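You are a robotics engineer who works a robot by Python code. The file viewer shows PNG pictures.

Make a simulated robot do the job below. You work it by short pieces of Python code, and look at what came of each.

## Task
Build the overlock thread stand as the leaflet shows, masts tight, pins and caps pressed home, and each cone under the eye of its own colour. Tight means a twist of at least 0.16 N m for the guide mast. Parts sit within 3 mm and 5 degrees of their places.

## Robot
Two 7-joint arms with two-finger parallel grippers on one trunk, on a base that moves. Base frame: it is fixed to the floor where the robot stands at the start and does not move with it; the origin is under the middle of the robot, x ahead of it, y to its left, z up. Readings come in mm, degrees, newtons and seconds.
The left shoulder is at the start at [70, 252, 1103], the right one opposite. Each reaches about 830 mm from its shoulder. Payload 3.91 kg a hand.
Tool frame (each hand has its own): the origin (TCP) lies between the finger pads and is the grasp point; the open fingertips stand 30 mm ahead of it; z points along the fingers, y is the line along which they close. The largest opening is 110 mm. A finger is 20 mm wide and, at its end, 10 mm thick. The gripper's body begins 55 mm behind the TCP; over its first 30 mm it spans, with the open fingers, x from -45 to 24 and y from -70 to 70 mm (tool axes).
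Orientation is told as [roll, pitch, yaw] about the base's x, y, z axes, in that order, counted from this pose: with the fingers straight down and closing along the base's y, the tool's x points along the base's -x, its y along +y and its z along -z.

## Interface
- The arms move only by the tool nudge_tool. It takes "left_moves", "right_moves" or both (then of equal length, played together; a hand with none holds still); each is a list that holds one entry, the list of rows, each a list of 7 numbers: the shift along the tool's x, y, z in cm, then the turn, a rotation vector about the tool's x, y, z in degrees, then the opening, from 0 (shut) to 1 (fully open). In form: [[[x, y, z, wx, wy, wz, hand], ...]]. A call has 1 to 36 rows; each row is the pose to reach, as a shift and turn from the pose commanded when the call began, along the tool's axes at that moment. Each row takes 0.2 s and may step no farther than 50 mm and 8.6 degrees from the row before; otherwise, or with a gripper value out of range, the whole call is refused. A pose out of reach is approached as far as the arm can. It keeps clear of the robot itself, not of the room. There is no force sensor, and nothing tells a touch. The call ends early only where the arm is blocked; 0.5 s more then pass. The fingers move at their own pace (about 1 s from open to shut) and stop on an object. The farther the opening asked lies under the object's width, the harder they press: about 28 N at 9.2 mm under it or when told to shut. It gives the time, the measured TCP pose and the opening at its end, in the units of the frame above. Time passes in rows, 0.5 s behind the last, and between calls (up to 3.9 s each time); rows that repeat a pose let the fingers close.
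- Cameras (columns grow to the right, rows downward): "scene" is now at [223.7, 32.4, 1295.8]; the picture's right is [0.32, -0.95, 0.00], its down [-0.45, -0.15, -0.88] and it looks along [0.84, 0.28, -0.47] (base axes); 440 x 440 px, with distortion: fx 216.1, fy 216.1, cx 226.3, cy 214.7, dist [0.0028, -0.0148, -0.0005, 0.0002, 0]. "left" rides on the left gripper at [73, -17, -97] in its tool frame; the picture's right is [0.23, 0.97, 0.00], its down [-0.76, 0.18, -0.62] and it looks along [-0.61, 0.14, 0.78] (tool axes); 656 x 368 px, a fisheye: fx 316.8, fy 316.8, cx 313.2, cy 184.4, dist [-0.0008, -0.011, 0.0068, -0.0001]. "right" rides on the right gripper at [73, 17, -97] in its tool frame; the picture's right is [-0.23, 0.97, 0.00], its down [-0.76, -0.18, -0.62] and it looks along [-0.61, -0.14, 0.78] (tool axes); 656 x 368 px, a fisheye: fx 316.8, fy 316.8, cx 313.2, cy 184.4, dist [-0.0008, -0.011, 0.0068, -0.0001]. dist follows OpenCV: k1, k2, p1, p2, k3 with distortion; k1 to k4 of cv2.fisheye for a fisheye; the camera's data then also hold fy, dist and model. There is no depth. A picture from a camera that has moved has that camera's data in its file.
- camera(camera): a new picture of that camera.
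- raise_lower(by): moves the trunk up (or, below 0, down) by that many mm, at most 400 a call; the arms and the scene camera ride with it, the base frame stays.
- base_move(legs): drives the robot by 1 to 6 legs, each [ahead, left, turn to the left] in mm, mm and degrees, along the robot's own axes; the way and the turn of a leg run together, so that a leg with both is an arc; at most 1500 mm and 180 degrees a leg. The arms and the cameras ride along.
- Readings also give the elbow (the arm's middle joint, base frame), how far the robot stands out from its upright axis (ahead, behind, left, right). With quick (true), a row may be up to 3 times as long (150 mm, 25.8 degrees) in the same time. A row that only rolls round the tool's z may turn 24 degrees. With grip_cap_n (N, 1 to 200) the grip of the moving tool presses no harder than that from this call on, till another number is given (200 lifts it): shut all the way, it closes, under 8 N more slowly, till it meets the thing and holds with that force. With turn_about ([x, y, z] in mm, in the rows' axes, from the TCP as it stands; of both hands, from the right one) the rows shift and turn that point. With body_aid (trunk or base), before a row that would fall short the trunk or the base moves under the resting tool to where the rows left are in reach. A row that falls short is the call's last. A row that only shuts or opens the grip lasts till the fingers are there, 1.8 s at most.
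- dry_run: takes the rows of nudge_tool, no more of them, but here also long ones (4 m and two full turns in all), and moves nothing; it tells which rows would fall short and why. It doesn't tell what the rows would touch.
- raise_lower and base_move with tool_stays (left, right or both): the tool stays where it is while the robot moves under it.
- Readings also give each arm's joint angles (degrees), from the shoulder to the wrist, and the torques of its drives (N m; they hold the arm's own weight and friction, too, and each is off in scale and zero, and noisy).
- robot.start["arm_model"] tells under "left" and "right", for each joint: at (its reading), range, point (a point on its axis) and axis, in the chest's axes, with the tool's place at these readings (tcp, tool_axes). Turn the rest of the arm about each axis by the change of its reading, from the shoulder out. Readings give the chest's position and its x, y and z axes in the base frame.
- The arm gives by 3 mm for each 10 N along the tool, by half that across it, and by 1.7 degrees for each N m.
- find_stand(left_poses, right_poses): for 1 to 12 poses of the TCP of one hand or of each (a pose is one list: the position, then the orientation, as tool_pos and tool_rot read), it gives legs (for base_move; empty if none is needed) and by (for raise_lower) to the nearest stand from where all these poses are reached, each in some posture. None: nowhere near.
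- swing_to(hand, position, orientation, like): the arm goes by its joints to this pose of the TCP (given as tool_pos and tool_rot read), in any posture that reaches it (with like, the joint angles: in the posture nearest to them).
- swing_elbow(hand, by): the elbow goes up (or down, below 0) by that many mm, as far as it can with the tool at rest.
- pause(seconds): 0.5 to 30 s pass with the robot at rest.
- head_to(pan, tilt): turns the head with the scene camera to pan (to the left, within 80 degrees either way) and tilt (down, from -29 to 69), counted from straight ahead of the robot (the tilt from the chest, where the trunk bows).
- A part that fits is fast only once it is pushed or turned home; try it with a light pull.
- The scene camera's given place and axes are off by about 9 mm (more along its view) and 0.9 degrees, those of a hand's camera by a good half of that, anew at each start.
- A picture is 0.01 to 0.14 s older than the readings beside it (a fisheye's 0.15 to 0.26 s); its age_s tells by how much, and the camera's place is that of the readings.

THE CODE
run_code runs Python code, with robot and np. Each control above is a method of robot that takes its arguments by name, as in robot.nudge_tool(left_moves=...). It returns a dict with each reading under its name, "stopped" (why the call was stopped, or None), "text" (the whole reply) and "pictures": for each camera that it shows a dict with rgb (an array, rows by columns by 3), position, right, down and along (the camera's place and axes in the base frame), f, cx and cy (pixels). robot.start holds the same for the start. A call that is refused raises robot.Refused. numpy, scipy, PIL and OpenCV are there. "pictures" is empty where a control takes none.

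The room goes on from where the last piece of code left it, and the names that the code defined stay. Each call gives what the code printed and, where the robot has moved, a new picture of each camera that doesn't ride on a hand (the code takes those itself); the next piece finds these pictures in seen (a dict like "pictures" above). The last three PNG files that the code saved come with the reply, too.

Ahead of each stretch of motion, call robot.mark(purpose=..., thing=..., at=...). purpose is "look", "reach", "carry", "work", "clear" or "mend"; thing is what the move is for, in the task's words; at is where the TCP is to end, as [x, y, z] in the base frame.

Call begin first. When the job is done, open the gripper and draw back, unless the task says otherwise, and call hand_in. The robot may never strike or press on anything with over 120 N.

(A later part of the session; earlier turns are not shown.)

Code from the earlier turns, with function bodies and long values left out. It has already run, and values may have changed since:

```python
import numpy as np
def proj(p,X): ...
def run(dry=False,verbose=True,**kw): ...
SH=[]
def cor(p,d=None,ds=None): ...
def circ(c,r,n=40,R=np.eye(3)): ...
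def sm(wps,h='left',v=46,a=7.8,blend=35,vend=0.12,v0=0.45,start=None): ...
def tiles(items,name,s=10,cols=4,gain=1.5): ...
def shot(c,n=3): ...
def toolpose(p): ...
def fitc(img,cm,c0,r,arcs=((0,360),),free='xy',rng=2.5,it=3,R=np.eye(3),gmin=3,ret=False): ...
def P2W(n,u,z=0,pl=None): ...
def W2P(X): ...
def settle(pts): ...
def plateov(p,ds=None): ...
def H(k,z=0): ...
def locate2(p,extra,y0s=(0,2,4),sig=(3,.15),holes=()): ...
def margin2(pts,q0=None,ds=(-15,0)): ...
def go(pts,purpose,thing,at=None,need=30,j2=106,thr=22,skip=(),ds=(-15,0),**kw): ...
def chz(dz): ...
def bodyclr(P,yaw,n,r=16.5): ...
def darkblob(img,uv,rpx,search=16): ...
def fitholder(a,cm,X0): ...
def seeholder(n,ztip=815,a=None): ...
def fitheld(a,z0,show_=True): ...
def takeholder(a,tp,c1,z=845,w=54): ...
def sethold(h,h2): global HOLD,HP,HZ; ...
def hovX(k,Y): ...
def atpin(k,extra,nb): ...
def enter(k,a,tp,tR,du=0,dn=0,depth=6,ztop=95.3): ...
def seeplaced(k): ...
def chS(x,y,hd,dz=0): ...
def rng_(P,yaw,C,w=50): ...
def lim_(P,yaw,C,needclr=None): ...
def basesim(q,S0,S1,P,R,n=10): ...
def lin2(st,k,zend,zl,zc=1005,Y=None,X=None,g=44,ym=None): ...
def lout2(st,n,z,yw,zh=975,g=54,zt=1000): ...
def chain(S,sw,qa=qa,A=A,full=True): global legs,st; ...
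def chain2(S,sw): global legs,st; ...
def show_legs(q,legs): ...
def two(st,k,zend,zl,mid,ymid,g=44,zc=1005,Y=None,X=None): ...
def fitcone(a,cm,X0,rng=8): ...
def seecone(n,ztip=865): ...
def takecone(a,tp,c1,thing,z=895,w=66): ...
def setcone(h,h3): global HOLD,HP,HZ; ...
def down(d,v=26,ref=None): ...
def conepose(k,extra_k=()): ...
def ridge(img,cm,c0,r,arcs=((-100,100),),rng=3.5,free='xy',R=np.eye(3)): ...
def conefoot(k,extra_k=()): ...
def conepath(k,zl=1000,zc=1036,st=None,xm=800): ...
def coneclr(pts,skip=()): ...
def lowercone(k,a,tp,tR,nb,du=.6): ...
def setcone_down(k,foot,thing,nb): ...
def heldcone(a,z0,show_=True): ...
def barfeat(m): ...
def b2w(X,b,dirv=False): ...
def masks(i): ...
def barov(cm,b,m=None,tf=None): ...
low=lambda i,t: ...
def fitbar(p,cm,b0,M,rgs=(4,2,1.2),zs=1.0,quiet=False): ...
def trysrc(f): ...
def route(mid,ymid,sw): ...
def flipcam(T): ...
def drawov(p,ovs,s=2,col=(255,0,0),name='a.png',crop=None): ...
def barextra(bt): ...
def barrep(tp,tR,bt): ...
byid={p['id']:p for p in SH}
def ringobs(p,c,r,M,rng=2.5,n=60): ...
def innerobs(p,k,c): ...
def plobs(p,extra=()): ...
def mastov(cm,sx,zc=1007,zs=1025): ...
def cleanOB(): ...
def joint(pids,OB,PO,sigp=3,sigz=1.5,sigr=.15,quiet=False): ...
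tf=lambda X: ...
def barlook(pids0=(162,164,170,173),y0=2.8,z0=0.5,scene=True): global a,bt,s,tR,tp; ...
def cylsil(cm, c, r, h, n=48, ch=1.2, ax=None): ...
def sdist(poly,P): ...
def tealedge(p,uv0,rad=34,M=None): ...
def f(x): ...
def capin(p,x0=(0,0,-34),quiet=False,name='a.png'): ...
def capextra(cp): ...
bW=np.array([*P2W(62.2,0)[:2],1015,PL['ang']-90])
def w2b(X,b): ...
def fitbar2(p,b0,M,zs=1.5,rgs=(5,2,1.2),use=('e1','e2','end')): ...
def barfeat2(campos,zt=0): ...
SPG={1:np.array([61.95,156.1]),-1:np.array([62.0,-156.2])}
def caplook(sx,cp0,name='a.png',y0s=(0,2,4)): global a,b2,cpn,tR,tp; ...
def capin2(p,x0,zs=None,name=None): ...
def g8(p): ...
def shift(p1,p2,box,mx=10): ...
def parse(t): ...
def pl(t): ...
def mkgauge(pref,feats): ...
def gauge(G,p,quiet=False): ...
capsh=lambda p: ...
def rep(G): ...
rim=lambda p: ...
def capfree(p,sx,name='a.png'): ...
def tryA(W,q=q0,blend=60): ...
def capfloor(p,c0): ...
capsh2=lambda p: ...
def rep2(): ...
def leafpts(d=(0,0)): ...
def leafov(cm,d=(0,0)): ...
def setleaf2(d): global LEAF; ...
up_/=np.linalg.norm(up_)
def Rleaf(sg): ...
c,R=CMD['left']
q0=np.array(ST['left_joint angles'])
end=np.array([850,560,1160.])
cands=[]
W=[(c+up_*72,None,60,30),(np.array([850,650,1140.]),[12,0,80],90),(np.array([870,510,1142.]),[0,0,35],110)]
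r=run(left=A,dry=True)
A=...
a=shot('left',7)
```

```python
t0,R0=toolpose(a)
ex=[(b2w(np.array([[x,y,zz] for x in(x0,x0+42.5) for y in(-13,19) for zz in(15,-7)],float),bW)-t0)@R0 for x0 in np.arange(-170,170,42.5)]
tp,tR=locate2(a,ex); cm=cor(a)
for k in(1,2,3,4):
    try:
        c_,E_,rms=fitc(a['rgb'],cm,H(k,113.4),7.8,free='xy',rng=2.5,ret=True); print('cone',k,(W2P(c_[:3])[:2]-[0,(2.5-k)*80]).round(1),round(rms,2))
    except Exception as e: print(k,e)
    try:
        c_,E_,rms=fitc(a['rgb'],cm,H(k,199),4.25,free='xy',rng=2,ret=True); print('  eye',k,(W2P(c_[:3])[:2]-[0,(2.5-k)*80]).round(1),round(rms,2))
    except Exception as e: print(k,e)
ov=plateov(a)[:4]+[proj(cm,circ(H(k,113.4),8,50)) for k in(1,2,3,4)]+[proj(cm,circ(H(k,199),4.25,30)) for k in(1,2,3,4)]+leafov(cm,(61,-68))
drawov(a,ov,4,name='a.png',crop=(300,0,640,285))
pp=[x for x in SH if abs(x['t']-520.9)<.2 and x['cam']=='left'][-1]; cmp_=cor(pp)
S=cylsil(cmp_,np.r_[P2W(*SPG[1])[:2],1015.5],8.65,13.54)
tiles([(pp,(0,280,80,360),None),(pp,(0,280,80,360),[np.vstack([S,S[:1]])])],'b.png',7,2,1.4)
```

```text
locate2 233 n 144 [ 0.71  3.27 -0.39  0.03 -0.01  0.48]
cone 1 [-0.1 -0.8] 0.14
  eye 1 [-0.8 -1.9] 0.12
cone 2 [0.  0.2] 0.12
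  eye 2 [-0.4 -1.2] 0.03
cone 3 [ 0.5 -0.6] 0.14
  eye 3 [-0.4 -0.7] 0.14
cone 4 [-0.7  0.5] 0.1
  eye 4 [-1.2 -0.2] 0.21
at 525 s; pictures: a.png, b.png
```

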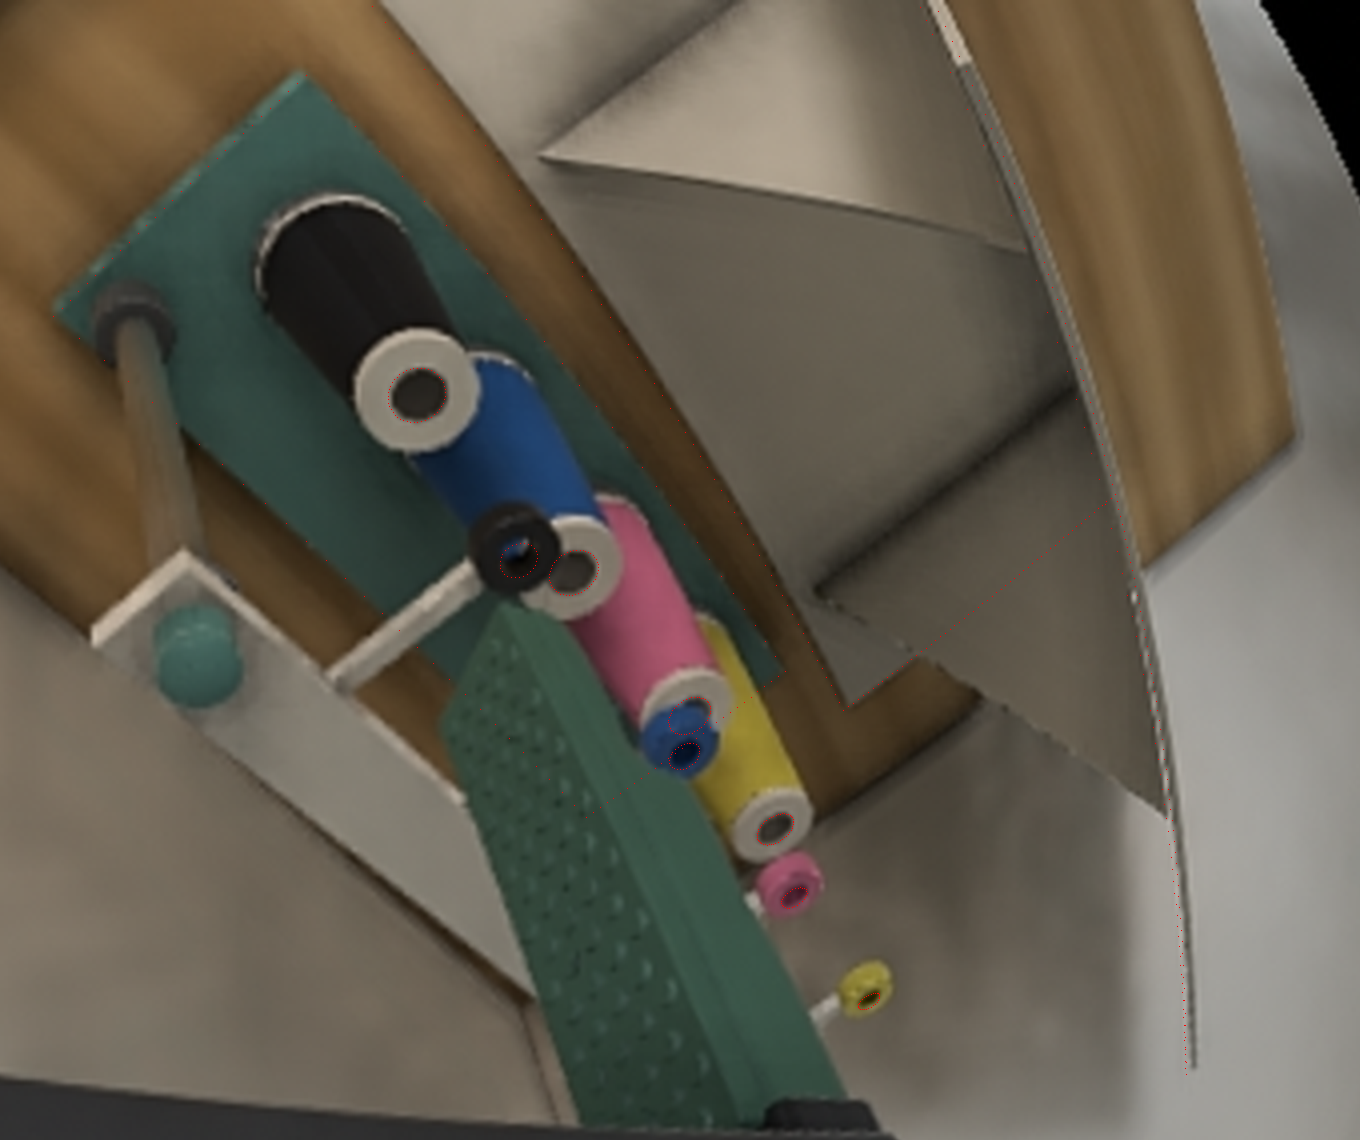

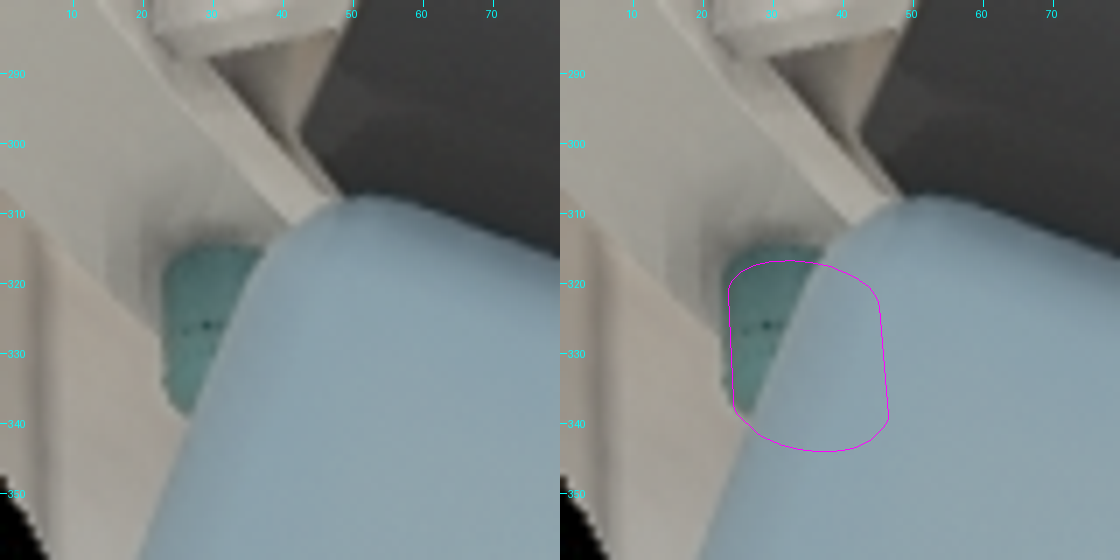

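Request:
hand_in()

```text
Handed in.
```

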